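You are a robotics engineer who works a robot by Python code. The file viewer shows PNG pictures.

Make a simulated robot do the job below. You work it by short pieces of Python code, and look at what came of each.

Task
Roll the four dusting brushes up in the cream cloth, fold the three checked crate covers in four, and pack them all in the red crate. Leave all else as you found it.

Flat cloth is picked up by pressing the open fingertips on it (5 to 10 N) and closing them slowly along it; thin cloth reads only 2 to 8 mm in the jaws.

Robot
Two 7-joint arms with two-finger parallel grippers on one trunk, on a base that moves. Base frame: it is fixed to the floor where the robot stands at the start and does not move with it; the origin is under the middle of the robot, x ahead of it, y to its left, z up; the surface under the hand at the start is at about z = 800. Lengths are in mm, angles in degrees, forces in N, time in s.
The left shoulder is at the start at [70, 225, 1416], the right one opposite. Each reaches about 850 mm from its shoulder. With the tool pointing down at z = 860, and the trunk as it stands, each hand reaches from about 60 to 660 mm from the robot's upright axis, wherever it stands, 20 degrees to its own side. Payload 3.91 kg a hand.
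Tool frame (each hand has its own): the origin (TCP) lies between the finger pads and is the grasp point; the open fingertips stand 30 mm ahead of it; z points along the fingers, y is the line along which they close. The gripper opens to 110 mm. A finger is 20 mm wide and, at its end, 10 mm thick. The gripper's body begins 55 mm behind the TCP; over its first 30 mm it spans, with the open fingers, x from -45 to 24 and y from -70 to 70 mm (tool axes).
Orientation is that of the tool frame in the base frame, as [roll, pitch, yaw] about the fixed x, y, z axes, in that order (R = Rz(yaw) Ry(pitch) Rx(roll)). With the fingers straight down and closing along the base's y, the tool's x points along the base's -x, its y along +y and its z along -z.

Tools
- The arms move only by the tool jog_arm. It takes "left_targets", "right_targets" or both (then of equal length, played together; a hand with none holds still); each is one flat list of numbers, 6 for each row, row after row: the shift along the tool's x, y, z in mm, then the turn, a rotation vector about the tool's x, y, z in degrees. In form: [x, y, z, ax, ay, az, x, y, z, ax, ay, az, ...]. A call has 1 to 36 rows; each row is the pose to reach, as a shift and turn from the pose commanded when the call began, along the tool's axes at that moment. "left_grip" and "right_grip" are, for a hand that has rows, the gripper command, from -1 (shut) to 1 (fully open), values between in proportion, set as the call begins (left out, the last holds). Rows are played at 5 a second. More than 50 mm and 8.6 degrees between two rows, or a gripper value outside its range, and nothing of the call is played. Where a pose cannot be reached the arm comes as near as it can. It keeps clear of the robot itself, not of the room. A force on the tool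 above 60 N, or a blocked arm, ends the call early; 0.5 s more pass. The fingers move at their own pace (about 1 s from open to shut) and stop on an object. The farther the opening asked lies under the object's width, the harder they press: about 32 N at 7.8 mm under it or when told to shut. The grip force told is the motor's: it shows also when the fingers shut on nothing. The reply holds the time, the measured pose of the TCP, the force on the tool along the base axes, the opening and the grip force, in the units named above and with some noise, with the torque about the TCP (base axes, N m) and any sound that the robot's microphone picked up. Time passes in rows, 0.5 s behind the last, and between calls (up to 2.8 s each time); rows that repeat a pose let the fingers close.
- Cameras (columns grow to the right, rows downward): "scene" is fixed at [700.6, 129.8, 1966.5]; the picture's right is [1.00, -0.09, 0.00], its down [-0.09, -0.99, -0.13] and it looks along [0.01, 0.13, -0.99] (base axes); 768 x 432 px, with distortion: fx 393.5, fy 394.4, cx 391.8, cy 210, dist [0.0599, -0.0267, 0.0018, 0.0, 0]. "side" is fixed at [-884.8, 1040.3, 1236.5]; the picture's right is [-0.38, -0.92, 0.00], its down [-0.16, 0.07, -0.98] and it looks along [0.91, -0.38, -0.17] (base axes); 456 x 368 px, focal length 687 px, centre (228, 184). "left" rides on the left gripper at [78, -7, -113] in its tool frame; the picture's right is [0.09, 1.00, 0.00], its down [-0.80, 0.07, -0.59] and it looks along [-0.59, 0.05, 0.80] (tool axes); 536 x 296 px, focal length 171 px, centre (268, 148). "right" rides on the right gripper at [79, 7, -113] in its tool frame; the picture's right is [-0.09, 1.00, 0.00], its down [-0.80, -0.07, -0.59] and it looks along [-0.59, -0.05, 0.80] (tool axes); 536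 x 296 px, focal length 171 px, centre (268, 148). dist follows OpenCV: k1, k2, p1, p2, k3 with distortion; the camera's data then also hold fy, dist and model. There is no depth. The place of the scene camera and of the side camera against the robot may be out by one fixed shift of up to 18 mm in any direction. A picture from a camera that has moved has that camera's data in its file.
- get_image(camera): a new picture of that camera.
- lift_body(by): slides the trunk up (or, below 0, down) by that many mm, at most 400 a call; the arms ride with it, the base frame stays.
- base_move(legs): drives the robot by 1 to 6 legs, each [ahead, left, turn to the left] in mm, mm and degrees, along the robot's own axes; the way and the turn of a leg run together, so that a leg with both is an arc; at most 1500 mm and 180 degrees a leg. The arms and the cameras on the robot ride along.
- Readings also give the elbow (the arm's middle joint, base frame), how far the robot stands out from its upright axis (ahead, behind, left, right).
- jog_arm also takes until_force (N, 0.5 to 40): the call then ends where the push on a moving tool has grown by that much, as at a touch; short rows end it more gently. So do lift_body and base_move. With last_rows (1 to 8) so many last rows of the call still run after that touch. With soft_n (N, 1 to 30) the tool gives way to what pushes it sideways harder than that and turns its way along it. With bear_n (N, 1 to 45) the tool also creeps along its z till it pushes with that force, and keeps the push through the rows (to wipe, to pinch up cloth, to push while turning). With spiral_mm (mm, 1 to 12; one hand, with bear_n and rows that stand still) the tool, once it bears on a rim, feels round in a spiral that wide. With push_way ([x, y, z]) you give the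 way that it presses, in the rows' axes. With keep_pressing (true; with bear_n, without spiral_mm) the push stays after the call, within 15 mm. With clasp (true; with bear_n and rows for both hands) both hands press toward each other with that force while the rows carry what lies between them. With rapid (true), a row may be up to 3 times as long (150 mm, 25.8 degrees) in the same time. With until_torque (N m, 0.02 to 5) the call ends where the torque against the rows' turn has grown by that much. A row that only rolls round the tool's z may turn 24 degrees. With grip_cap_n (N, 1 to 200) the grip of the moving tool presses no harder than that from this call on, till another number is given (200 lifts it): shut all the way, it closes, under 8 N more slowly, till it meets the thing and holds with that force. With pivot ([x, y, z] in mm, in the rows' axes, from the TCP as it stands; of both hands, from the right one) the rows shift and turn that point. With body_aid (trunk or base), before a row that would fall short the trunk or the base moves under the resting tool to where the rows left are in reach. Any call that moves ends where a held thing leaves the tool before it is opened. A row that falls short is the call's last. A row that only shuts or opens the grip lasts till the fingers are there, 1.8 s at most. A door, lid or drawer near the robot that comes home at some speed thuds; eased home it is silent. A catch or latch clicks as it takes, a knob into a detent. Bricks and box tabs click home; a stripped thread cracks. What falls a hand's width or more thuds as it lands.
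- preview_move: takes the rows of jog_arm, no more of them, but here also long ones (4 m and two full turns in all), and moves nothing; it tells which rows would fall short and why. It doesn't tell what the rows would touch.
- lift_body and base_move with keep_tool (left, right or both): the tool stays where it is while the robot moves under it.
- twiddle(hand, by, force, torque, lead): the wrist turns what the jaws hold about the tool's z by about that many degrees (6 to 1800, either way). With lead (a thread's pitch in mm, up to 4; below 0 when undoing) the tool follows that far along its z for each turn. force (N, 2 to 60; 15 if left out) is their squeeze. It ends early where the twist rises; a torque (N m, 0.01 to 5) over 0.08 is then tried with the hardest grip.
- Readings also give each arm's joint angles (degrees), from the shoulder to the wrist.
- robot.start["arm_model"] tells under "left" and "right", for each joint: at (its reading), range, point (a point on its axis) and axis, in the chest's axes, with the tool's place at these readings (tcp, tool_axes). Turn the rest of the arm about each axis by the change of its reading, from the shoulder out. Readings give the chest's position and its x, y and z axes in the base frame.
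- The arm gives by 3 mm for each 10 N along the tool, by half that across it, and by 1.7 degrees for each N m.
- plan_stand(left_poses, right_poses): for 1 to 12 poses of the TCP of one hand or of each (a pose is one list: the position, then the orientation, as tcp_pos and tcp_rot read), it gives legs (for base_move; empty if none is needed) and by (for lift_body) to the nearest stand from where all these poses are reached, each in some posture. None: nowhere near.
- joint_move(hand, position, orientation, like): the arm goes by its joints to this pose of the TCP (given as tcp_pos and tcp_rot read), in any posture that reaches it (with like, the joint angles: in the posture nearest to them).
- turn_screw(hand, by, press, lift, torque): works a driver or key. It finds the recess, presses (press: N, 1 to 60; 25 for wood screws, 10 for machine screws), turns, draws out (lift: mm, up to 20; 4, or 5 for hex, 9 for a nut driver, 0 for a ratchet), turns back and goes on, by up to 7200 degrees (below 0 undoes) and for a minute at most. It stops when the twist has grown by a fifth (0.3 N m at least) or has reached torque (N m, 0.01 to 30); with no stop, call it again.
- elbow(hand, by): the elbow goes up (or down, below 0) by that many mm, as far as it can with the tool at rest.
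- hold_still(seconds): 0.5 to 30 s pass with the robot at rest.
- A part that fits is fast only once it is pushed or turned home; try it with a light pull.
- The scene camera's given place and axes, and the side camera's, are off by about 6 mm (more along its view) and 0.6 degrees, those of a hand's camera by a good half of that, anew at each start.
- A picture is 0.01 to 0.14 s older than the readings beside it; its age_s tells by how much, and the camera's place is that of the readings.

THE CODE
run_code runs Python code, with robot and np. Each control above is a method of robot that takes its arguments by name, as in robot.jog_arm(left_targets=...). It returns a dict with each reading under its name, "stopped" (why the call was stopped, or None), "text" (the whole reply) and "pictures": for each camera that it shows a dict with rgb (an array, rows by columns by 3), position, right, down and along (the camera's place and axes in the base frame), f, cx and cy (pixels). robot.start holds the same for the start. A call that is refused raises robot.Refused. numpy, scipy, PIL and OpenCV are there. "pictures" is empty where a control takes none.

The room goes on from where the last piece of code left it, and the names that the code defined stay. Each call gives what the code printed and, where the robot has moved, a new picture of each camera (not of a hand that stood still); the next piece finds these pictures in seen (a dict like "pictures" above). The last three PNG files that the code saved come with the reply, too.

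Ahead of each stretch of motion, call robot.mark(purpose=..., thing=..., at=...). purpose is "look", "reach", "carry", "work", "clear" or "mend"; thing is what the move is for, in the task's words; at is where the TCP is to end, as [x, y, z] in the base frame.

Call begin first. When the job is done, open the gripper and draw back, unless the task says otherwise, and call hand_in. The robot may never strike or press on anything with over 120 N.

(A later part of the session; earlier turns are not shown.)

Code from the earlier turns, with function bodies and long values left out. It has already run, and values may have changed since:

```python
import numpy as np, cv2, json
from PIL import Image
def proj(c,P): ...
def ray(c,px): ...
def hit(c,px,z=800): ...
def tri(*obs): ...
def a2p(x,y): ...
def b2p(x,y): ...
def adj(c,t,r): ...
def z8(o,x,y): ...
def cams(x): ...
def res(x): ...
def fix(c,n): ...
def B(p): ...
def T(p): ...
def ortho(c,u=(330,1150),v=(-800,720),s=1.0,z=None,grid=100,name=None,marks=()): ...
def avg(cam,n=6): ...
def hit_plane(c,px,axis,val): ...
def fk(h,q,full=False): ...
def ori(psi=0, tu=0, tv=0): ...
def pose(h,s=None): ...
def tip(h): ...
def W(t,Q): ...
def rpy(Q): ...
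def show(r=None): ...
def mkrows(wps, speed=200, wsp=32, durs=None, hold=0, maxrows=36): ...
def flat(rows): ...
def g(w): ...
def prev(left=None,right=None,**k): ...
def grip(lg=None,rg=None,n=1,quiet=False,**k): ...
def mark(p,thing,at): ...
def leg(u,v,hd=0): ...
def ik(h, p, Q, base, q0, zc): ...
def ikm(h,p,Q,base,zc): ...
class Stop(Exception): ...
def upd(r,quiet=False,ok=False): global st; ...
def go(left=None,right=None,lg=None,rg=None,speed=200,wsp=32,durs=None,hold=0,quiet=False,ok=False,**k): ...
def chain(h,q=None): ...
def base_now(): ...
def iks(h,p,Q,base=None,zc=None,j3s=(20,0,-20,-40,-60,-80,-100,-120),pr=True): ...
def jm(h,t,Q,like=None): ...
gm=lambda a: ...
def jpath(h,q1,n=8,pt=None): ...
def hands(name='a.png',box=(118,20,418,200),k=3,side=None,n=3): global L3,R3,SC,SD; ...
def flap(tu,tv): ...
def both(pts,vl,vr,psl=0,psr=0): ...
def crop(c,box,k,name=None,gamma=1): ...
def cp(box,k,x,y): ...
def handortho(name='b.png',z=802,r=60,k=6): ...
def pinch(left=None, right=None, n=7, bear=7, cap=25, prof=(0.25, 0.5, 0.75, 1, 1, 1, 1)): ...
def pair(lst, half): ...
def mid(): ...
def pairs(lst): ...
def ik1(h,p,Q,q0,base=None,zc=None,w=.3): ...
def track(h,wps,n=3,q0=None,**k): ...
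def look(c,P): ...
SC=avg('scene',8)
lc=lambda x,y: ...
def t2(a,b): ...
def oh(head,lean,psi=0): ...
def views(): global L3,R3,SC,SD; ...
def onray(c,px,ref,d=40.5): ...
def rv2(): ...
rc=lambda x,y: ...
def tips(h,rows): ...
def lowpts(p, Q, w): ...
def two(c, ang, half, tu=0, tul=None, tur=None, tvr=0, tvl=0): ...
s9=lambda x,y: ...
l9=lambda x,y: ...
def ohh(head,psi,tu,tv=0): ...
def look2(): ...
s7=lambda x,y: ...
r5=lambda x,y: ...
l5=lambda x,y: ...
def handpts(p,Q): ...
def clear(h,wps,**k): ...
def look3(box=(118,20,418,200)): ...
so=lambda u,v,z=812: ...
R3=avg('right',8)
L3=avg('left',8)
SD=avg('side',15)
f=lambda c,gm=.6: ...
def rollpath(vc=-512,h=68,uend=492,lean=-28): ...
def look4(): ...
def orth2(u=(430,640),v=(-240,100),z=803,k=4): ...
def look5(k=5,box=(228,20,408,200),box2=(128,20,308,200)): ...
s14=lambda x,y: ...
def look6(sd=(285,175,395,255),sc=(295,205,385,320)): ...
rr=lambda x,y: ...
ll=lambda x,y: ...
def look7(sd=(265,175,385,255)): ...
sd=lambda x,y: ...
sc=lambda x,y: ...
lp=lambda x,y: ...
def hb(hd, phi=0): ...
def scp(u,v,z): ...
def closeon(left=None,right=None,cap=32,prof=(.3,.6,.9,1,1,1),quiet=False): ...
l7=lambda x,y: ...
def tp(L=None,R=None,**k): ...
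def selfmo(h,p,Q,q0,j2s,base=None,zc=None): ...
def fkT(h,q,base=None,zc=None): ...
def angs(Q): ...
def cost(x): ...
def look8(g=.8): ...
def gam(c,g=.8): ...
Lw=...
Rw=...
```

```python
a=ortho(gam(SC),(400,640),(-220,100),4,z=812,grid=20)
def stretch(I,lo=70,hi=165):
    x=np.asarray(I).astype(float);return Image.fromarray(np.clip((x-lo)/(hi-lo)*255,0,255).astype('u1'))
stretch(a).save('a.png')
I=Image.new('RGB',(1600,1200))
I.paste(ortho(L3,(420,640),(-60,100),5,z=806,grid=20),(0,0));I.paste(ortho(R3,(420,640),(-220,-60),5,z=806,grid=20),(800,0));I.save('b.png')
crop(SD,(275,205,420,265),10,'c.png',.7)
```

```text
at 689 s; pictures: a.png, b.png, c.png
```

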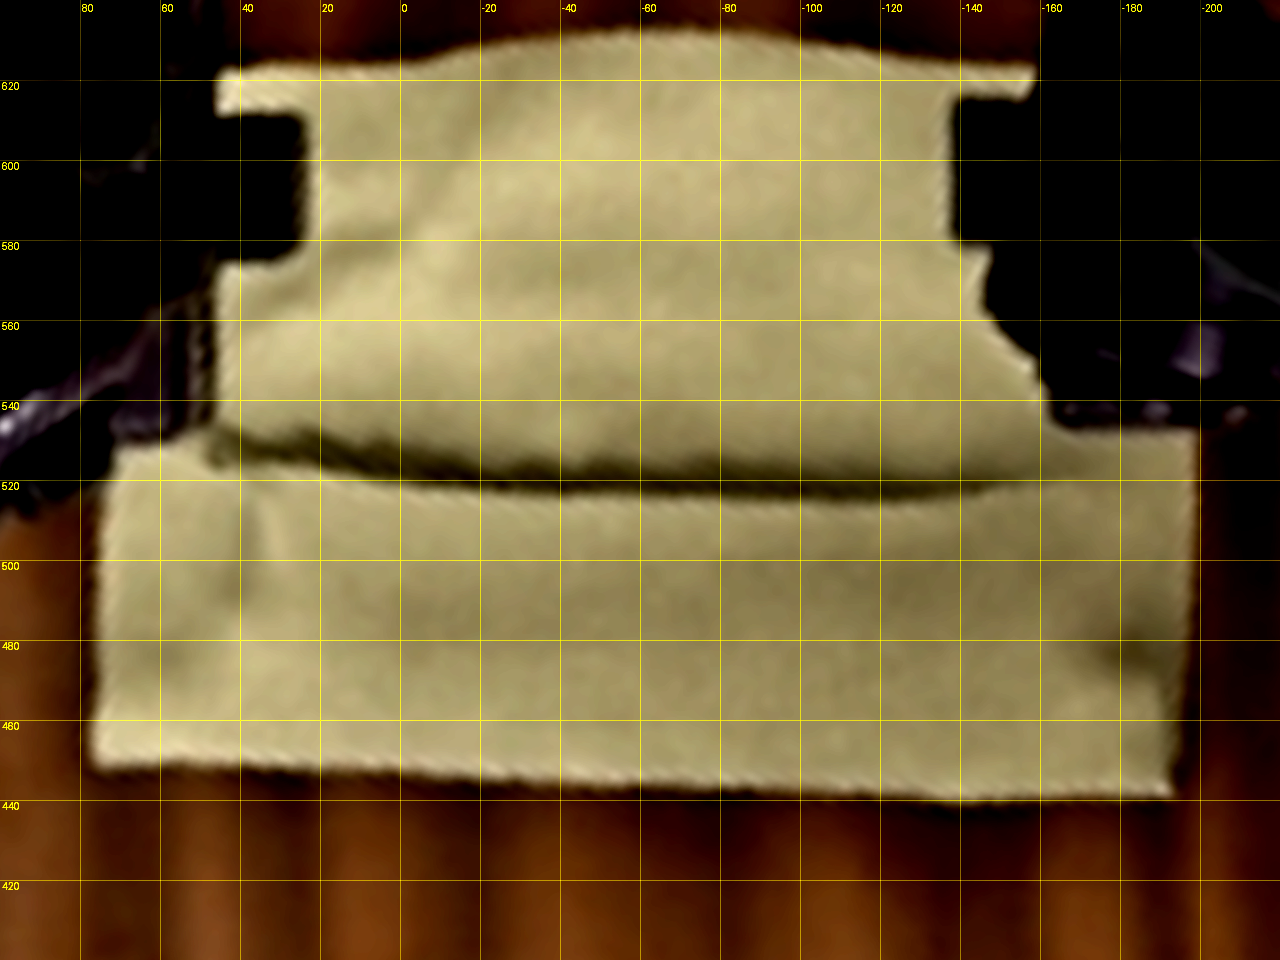

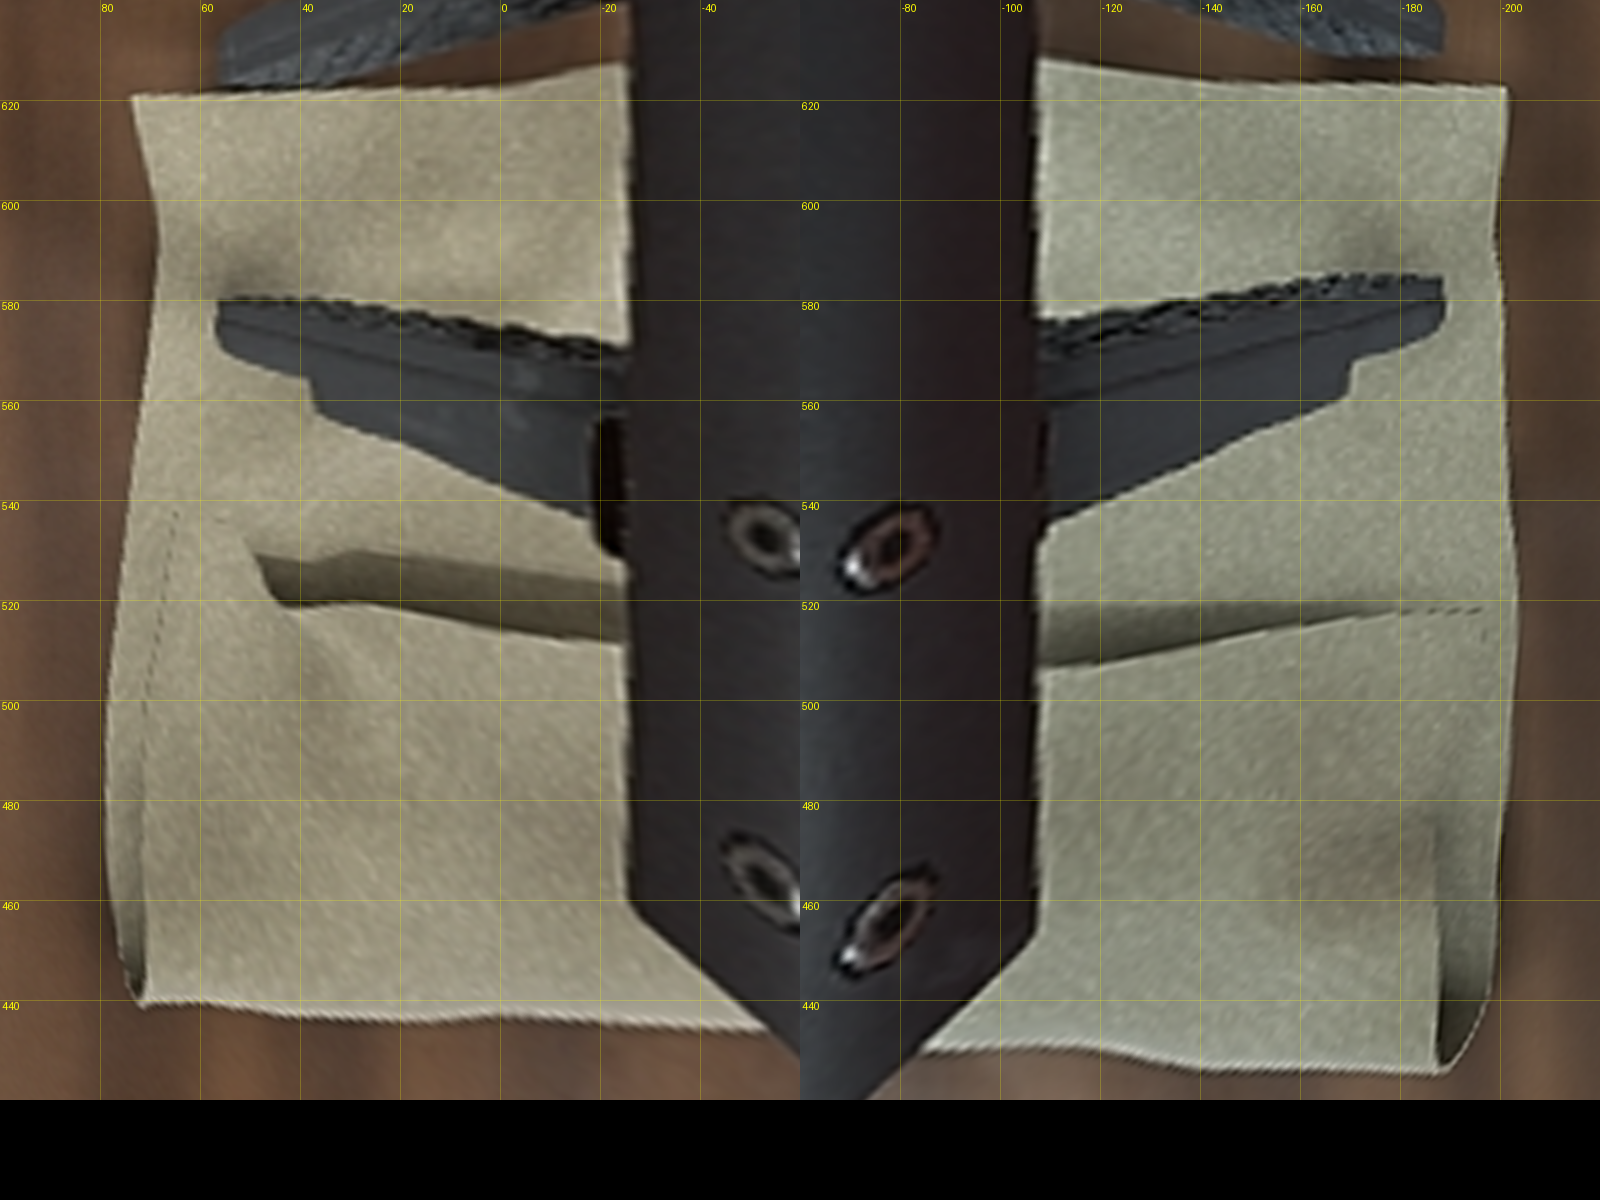

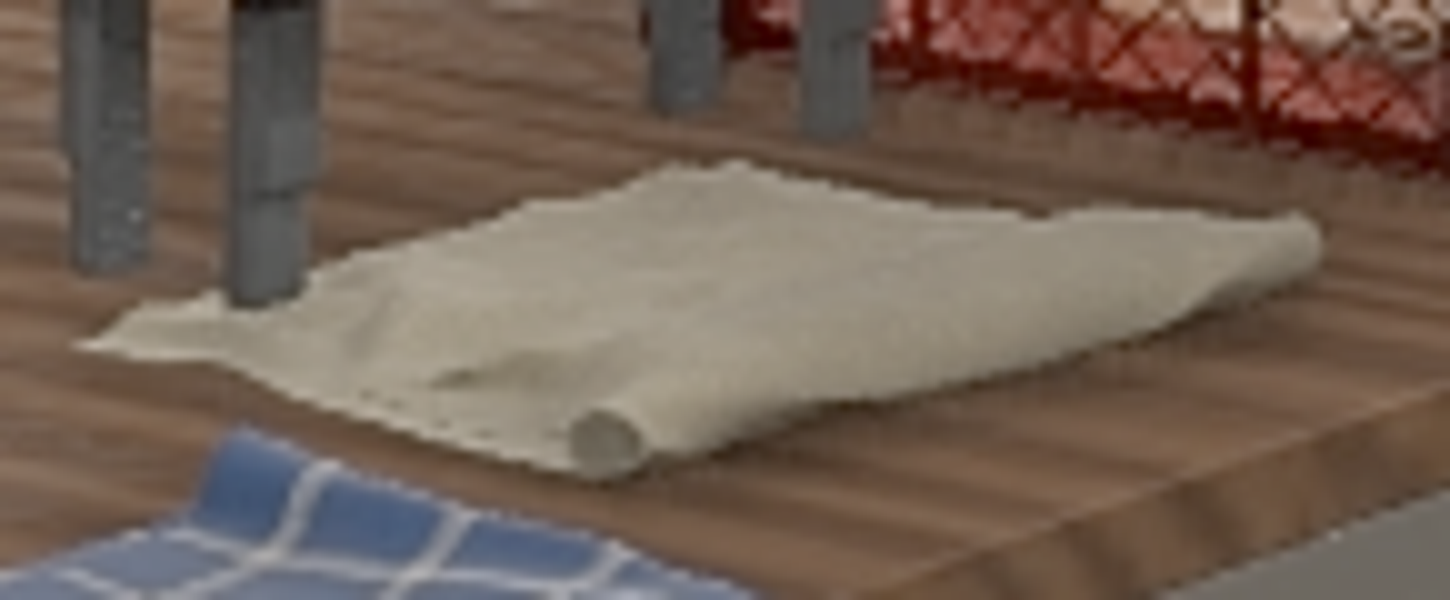

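```python
mark('reach','cream cloth far corners',(600,54,830))
go([W((600,54,806),ori(-90)),W((599.5,54,799.8),ori(-90))],[W((601.5,-183,806),ori(90)),W((601,-183,799.3),ori(90))],durs=[.35,.45])
pinch(left=(-14,0),right=(-14,0),bear=8,cap=32)
look8()
```

```text
left tip [600.5  54.  801.9] z [   0    1 -100] x [ -1 100   1] w 37.8 gf 0.1 F [4.4 0.3 7.1] q [  72   15 -124   63  -48    0   54] elb [ 453.  211. 1288.]
right tip [ 600.8 -183.   801.1] z [   0    0 -100] x [   0 -100    0] w 37.6 gf 0.0 F [0.9 0.8 6.5] q [ 24   7 -26  59 -55 -70 -15] elb [ 314. -331. 1123.]
t 689.8 base [108.1 -77. ] -0.3 chest z 1388.0 stopped None
["left joints allow a turn about the tool's z of: [240.0, -280.0]", "right joints allow a turn about the tool's z of: [170.0, -240.0]", 'stops so far: 4']
left tip [585.7  53.  801.9] z [   0    0 -100] x [  0 100   0] w 2.0 gf 32.0 F [4.9 0.3 7.7] q [  72   17 -124   67  -48   -2   55] elb [ 451.  221. 1289.]
right tip [ 587.4 -182.5  801.1] z [   0    0 -100] x [   0 -100    0] w 2.2 gf 6.4 F [2.8 1.  7.6] q [ 22   8 -26  62 -56 -71 -14] elb [ 303. -334. 1118.]
t 691.5 base [108.1 -77. ] -0.3 chest z 1387.8 stopped None
["left joints allow a turn about the tool's z of: [240.0, -280.0]", "right joints allow a turn about the tool's z of: [180.0, -240.0]", 'stops so far: 4']
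at 692 s; pictures: scene, right, left, side, a.png, h.png
```

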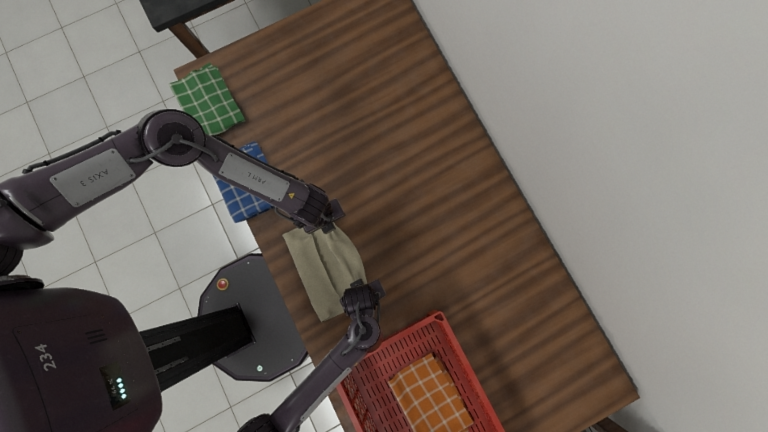

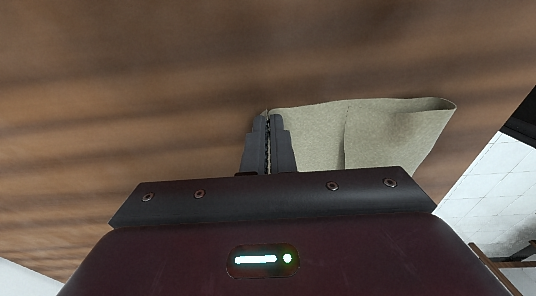

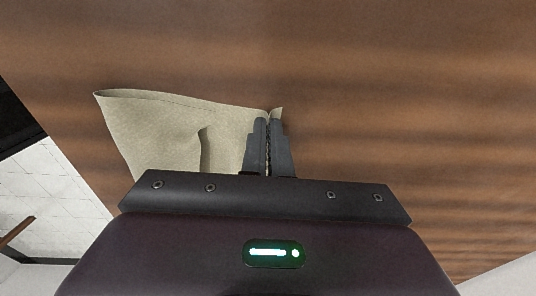

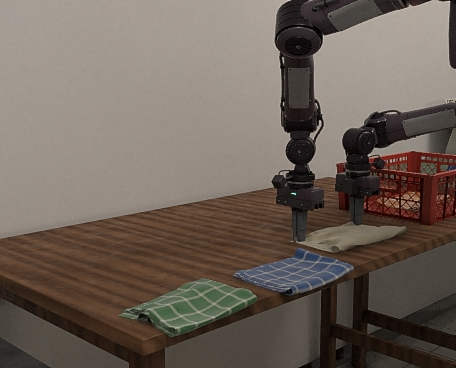

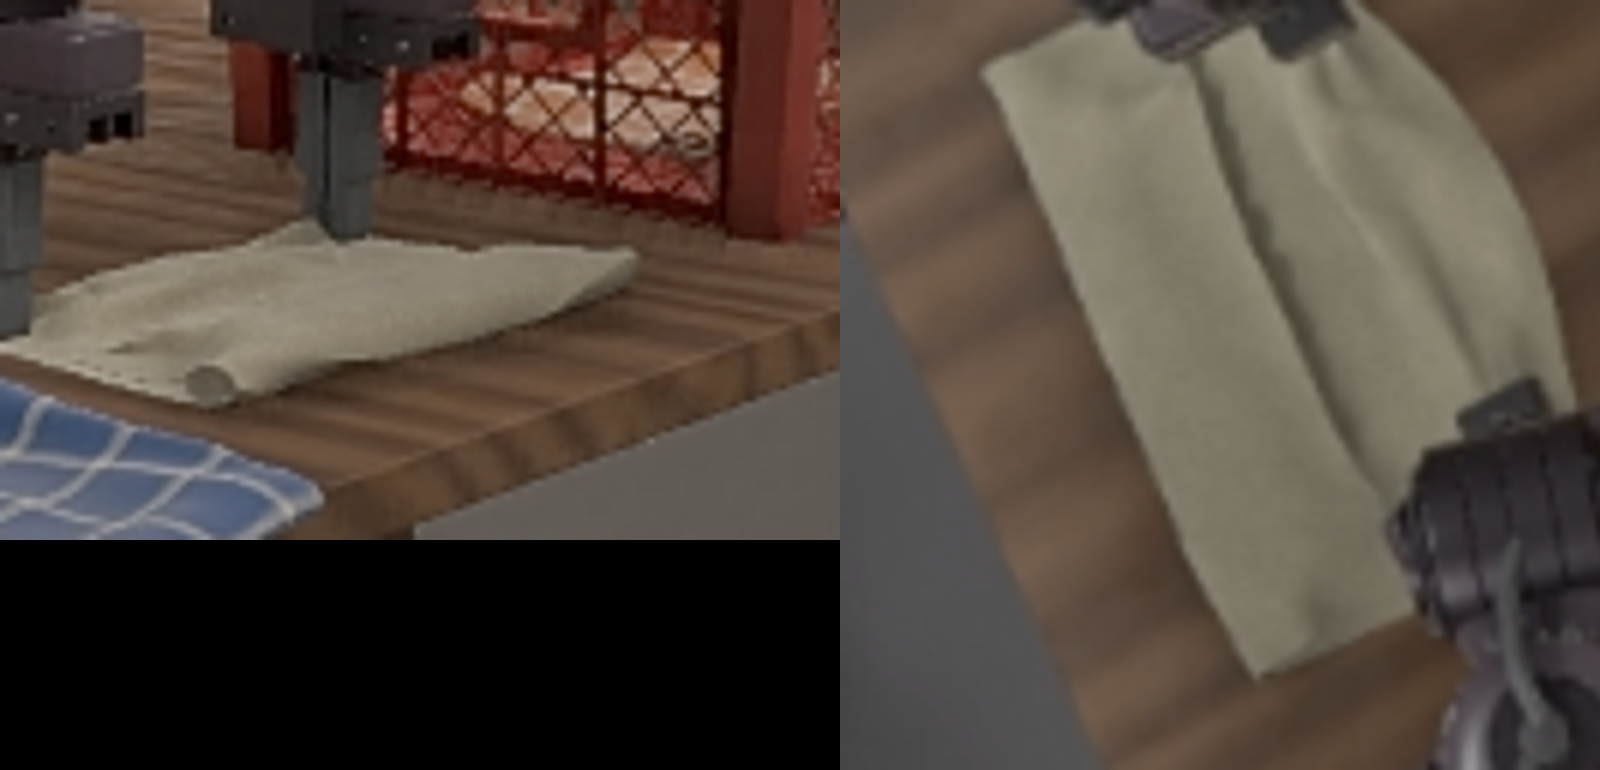

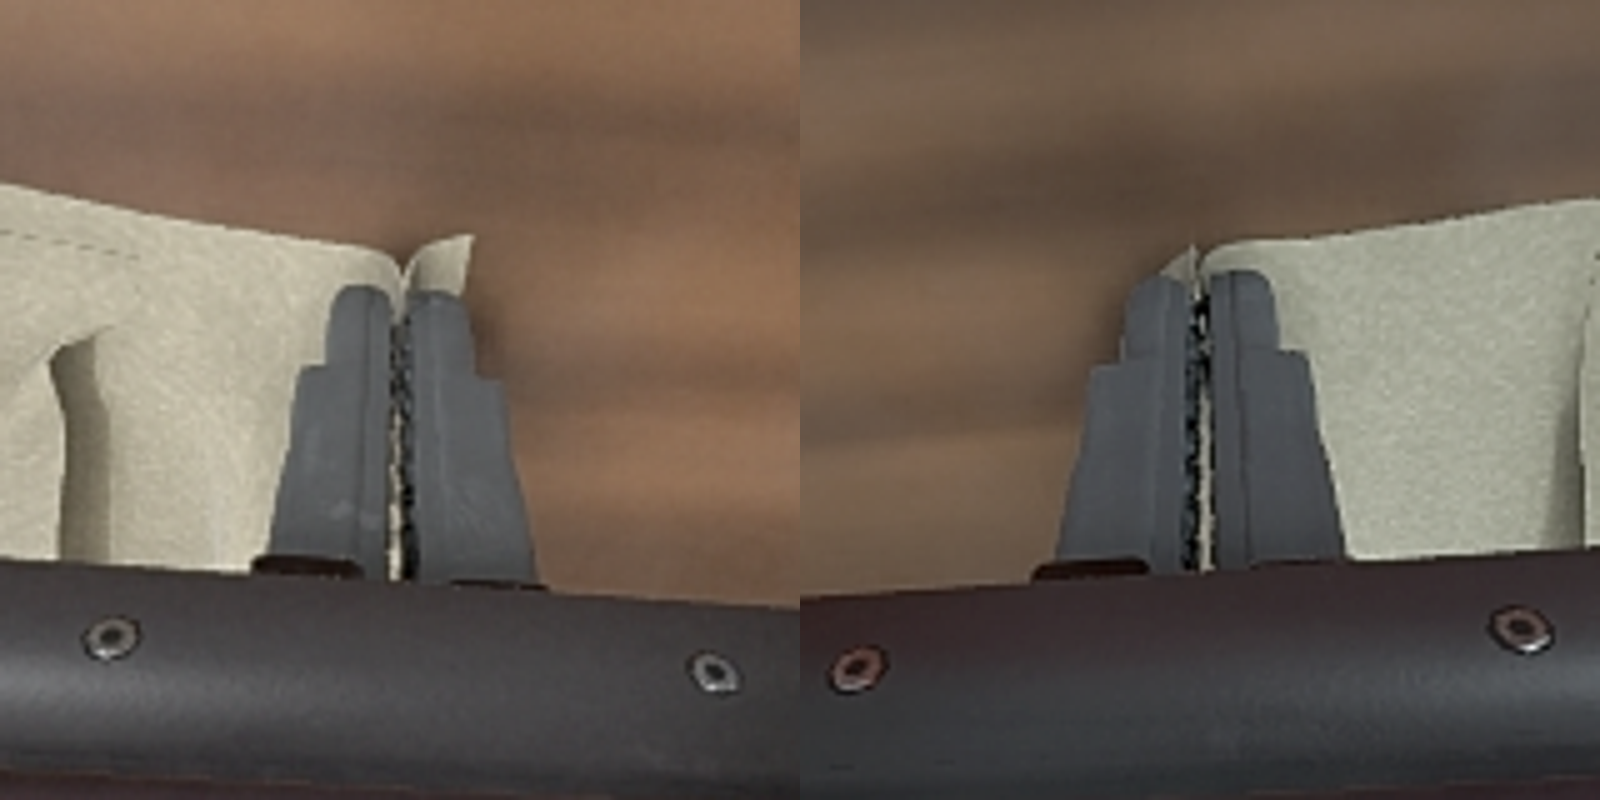

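```python
pts=[(583,815,1),(573,843,6),(548,869,13),(515,884,20)]
Lw,Rw=both(pts,54,-183,-90,90)
track('right',Rw,n=1)
mark('work','roll the brushes up in the cream cloth',Lw[-1][0])
go(Lw,Rw,durs=[.5,.4,.45,.7])
look8()
crop(SD,(300,195,420,265),10,'c.png',.7)
```

```text
r [ 20   8 -24  66 -59 -73 -12] 0.0 [ 297. -336. 1114.]
r [ 14  10 -23  79 -61 -76  -8] 0.0 [ 269. -348. 1105.]
r [  8  17 -28  95 -57 -75  -5] 0.0 [ 233. -383. 1103.]
r [  6  31 -41 108 -42 -72  -1] 0.0 [ 218. -445. 1125.]
left tip [515.1  54.9 881.8] z [ 34   0 -94] x [  0 100   0] w 2.0 gf 32.1 F [ 3.1 -1.6 -1.1] q [  79   34 -126  109  -45  -40   67] elb [ 428.  301. 1328.]
right tip [ 514.2 -184.   880.3] z [ 33   0 -94] x [   0 -100    0] w 2.2 gf 6.0 F [ 2.6  1.4 -1.6] q [  5  30 -40 108 -43 -71  -1] elb [ 213. -443. 1125.]
t 694.2 base [108.1 -77. ] -0.3 chest z 1387.4 stopped None
["left joints allow a turn about the tool's z of: [250.0, -290.0]", "right joints allow a turn about the tool's z of: [220.0, -260.0]", 'stops so far: 4']
at 694 s; pictures: scene, right, left, side, a.png, h.png, c.png
```

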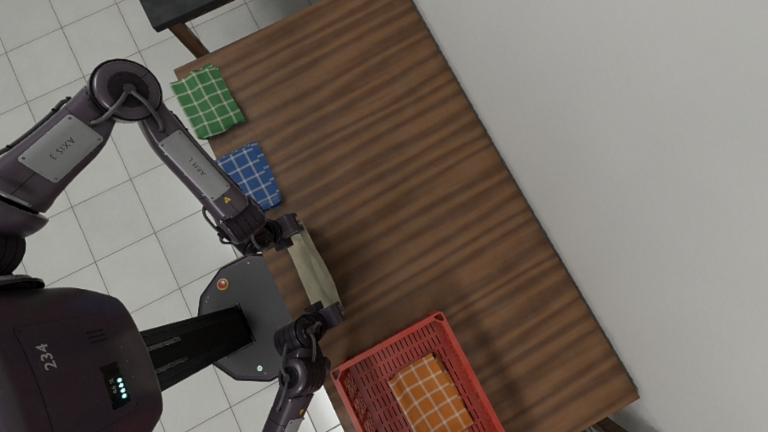

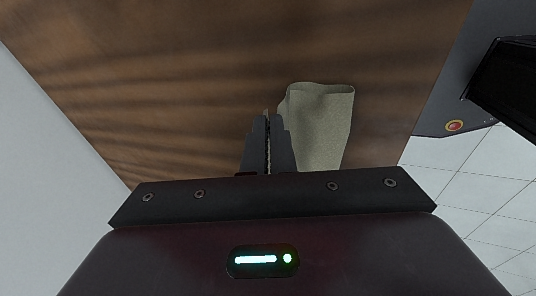

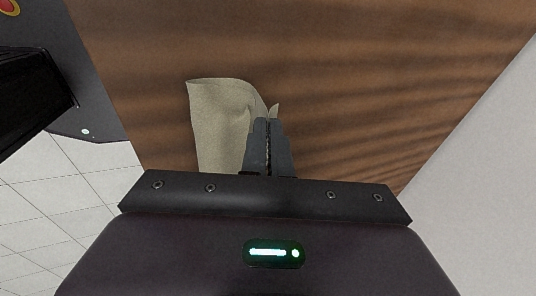

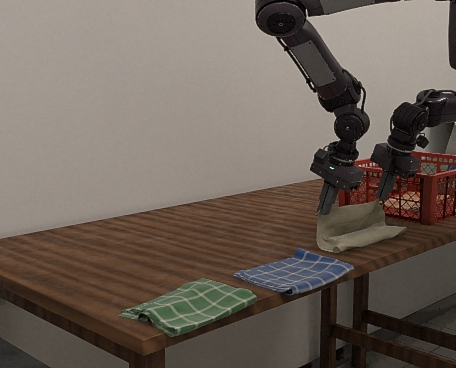

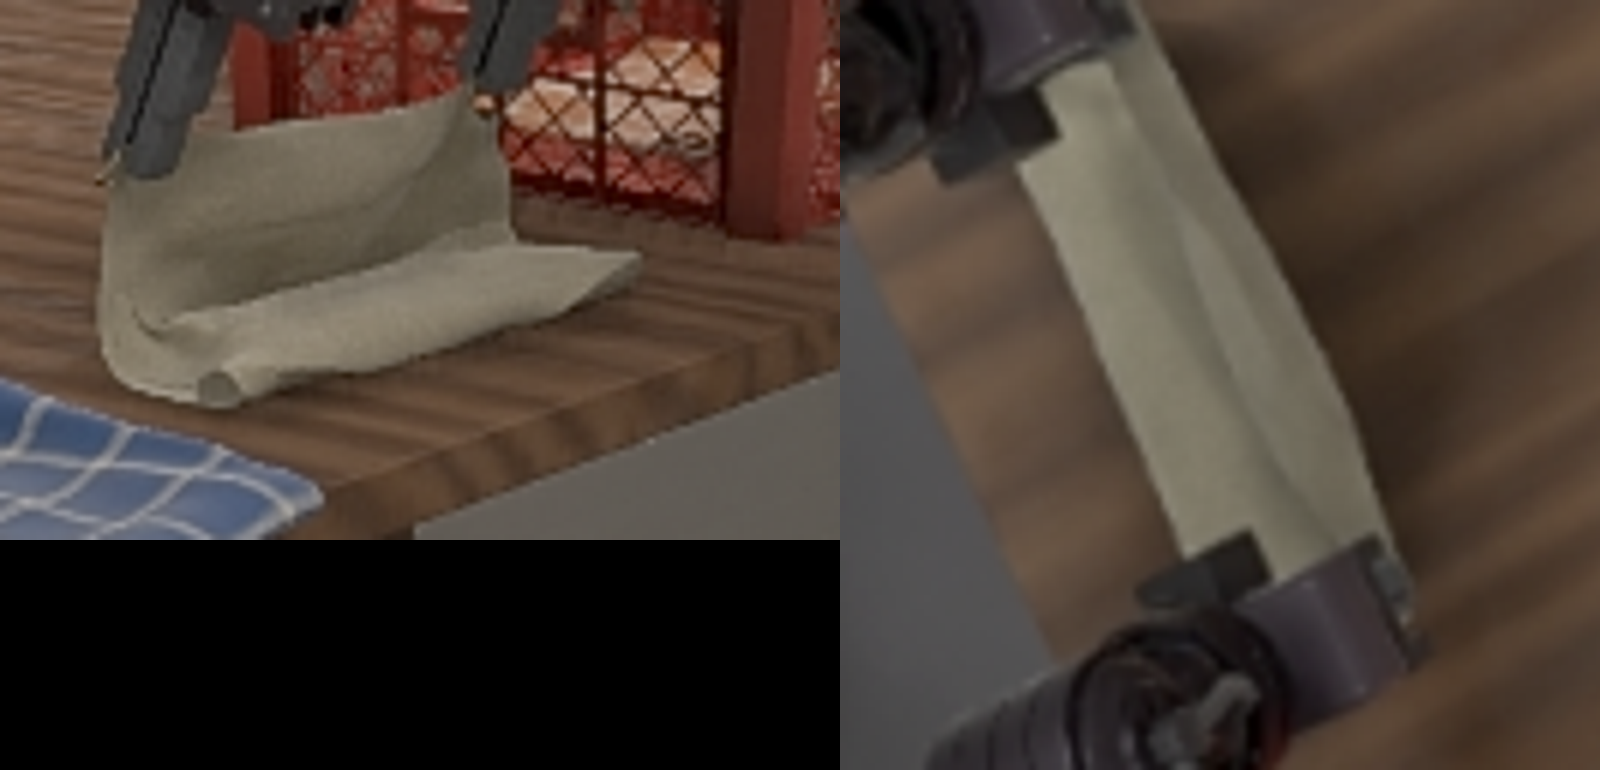

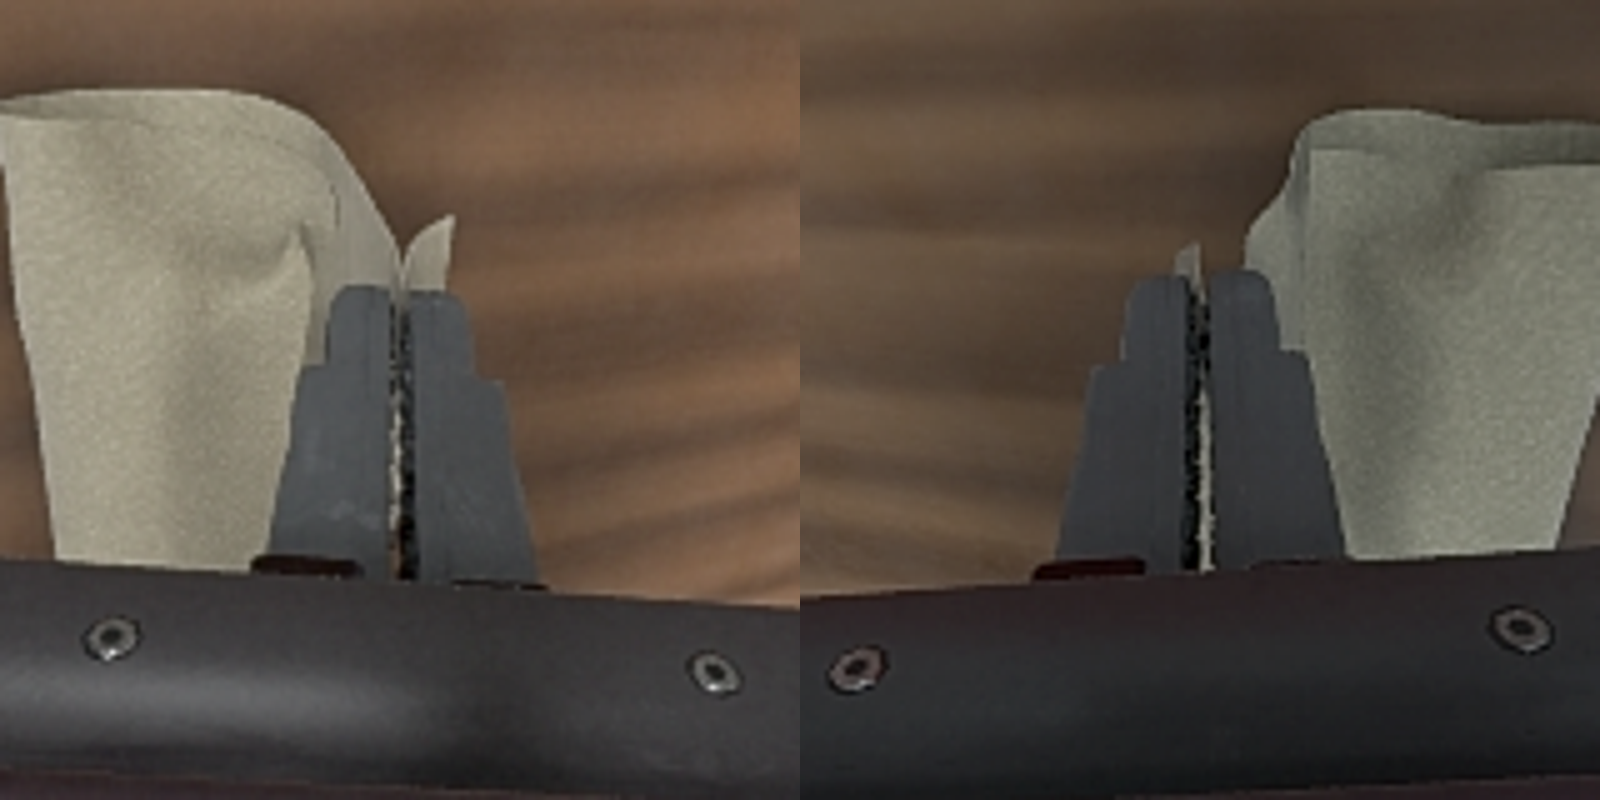

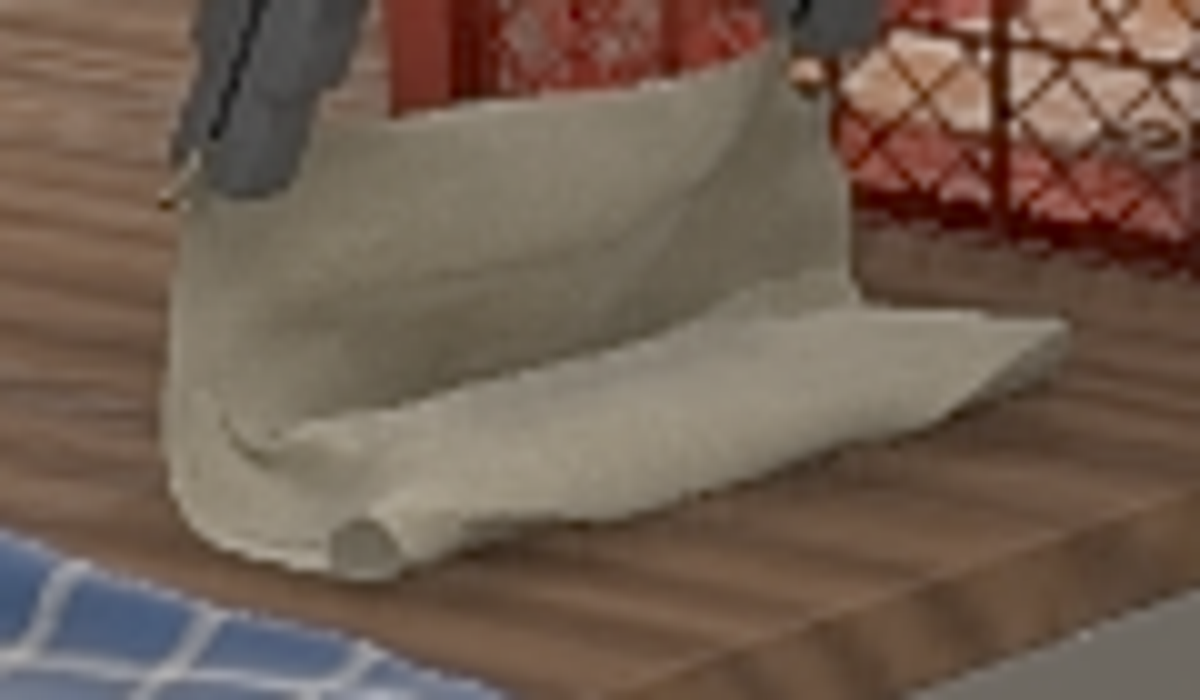

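```python
pts=[(504,894,23),(484,897,27),(462,886,31)]
Lw,Rw=both(pts,54.5,-183.5,-90,90)
track('right',Rw,n=1)
mark('work','roll the brushes up in the cream cloth',Lw[-1][0])
go(Lw,Rw,lg=0,rg=0,durs=[.5,.4,.6],grip_cap_n=32)
look8()
crop(SD,(300,195,420,265),10,'c.png',.7)
```

```text
r [  7  36 -48 113 -35 -72   0] 0.0 [ 221. -469. 1140.]
r [ 16  45 -66 117 -18 -71   0] 0.0 [ 245. -503. 1172.]
r [ 32  48 -96 118   8 -70  -4] 0.0 [ 290. -514. 1204.]
left tip [462.1  54.2 886. ] z [ 52   0 -86] x [  0 100   0] w 2.0 gf 32.1 F [ 4.4 -3.1  0.5] q [  75   35 -134  119  -28  -64   62] elb [ 418.  308. 1310.]
right tip [ 462.2 -182.7  886.2] z [ 52   1 -85] x [   1 -100    0] w 2.2 gf 6.7 F [2.3 1.8 0. ] q [ 33  48 -97 118  11 -69  -6] elb [ 289. -513. 1207.]
t 696.6 base [108.2 -77. ] -0.3 chest z 1387.7 stopped None
["left joints allow a turn about the tool's z of: [260.0, -280.0]", "right joints allow a turn about the tool's z of: [270.0, -270.0]", 'stops so far: 4']
at 697 s; pictures: scene, right, left, side, a.png, h.png, c.png
```

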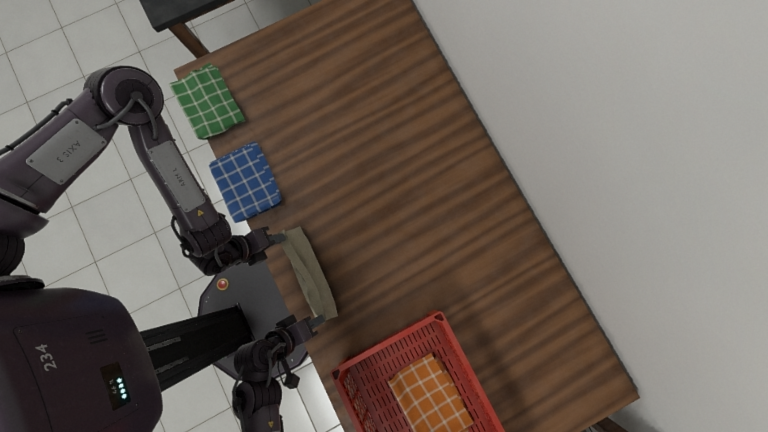

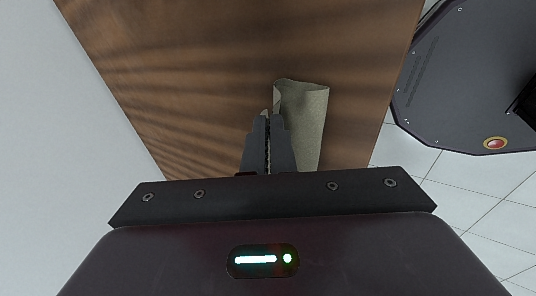

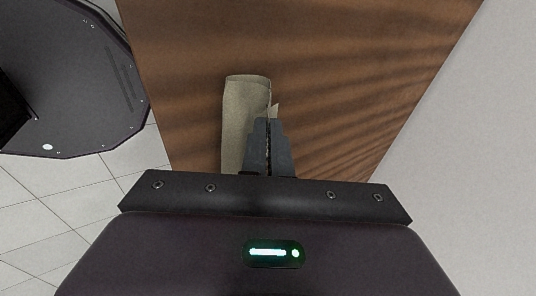

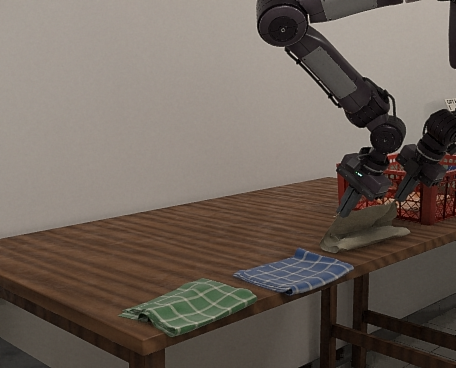

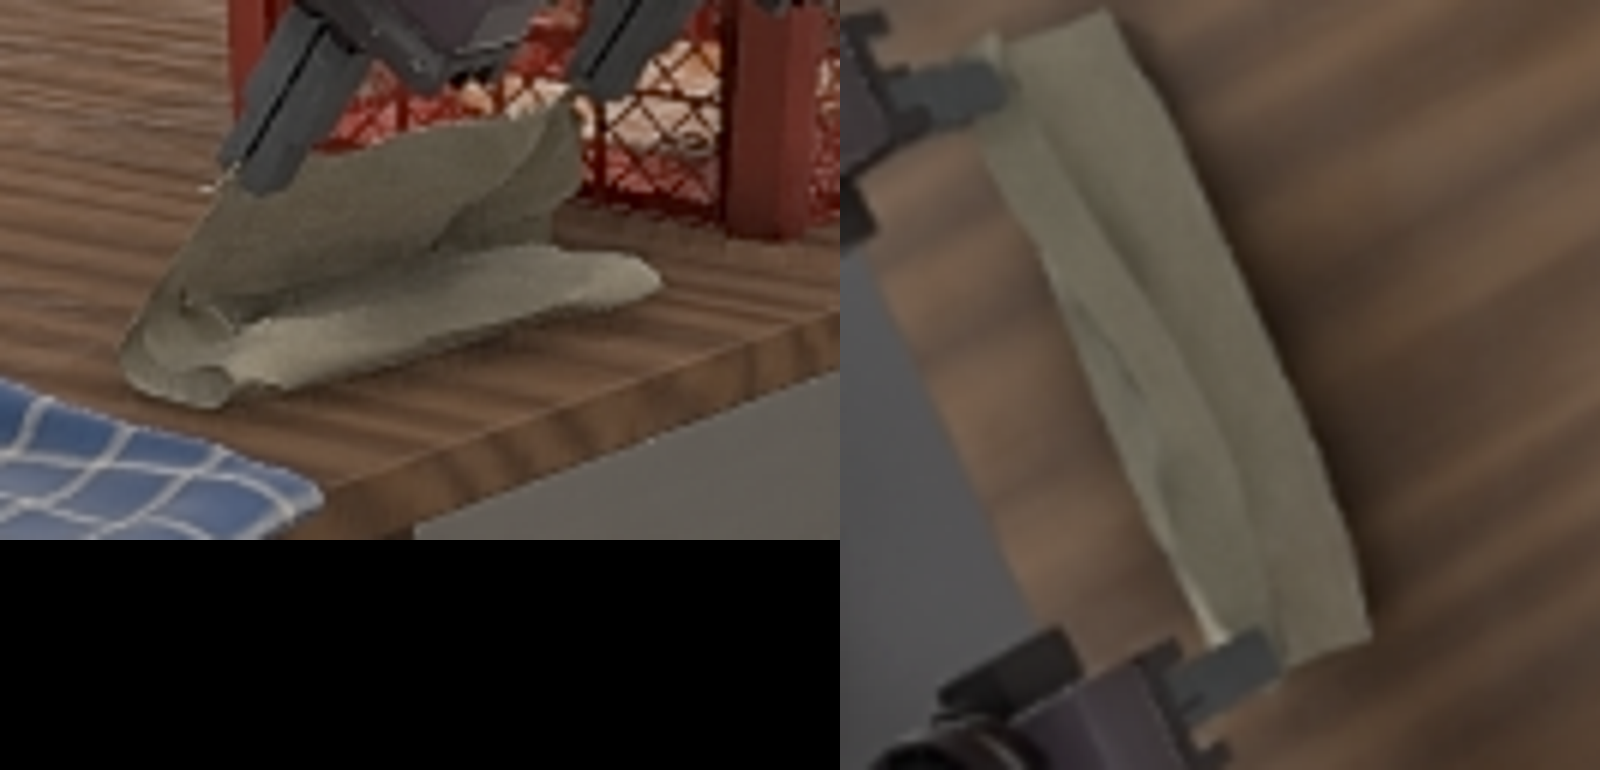

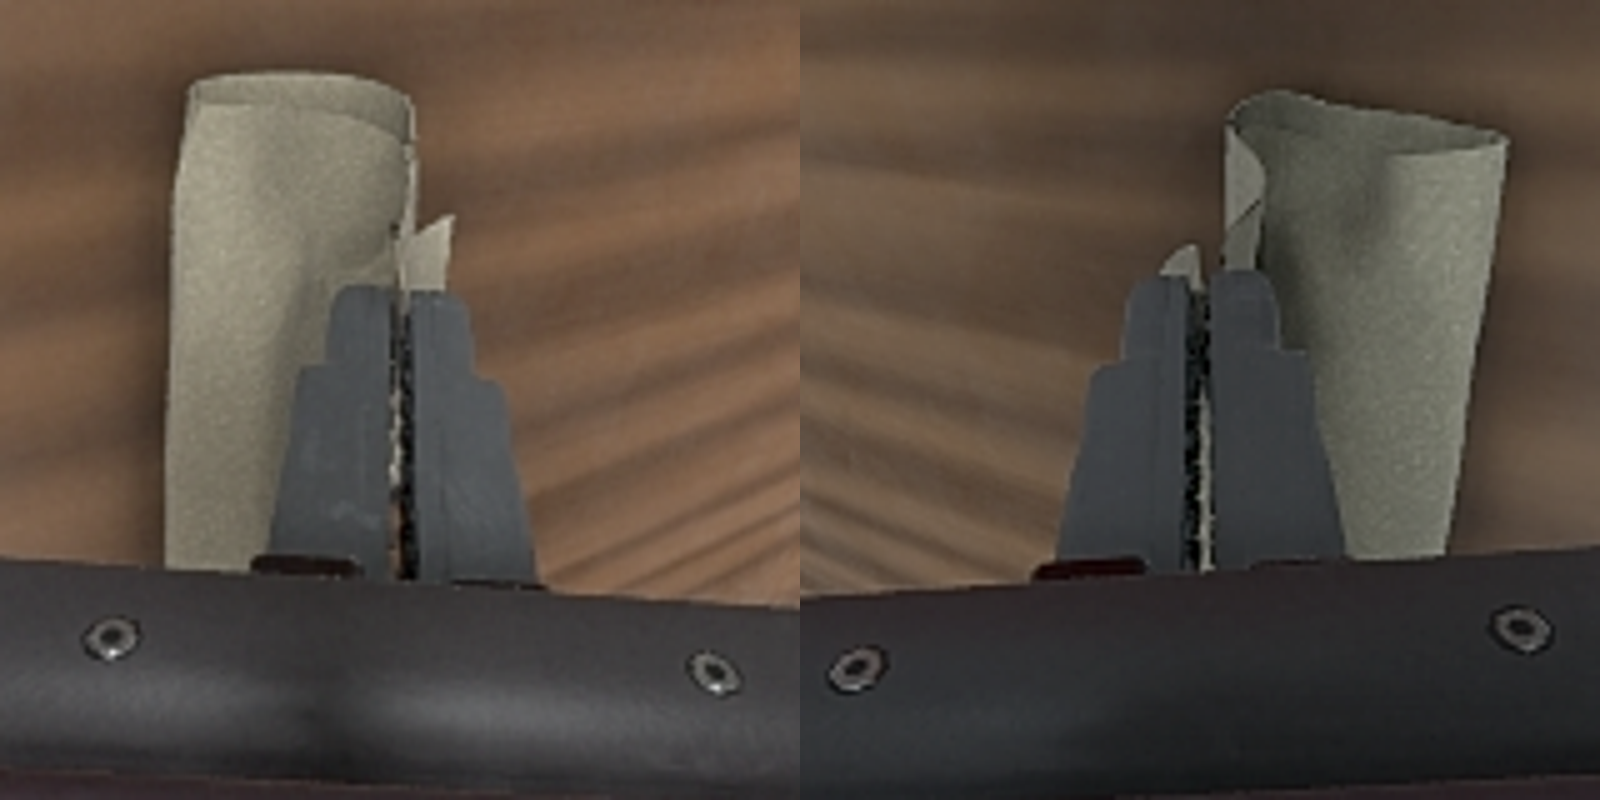

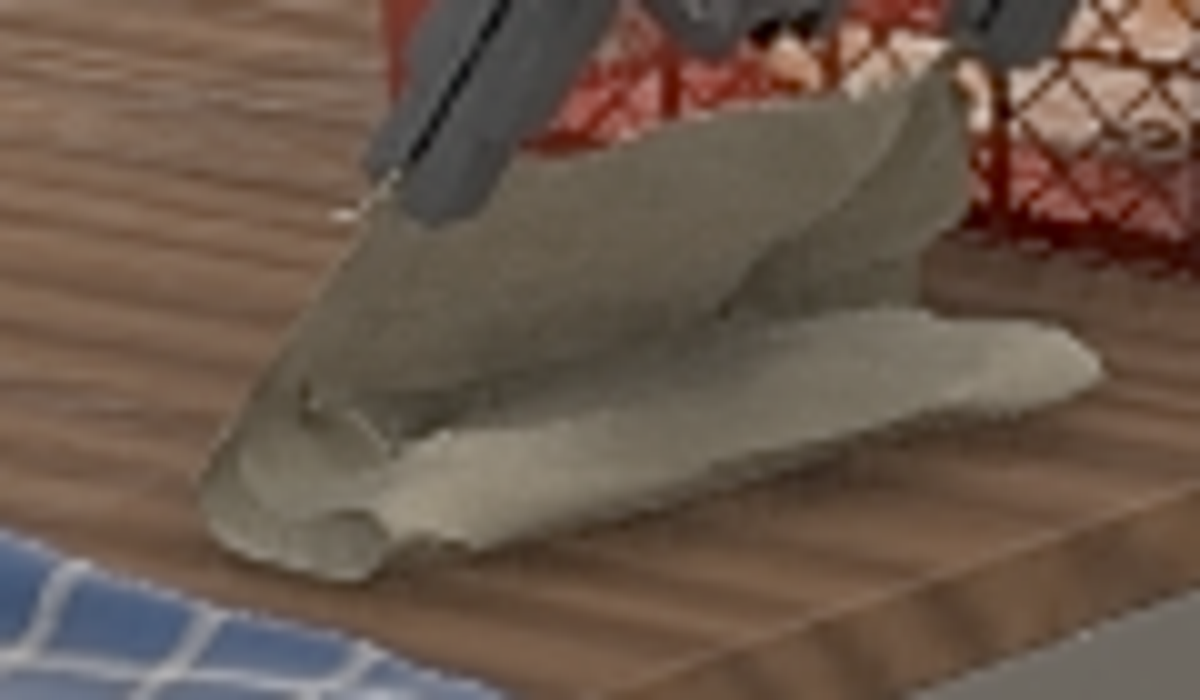

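```python
a=ortho(gam(SC),(380,560),(-220,100),4,z=815,grid=20)
stretch(a,50,165).save('a.png')
I=Image.new('RGB',(1600,800))
I.paste(ortho(L3,(400,560),(-60,100),5,z=812,grid=20),(0,0));I.paste(ortho(R3,(400,560),(-220,-60),5,z=812,grid=20),(800,0));I.save('b.png')
```

```text
at 697 s; pictures: a.png, b.png
```

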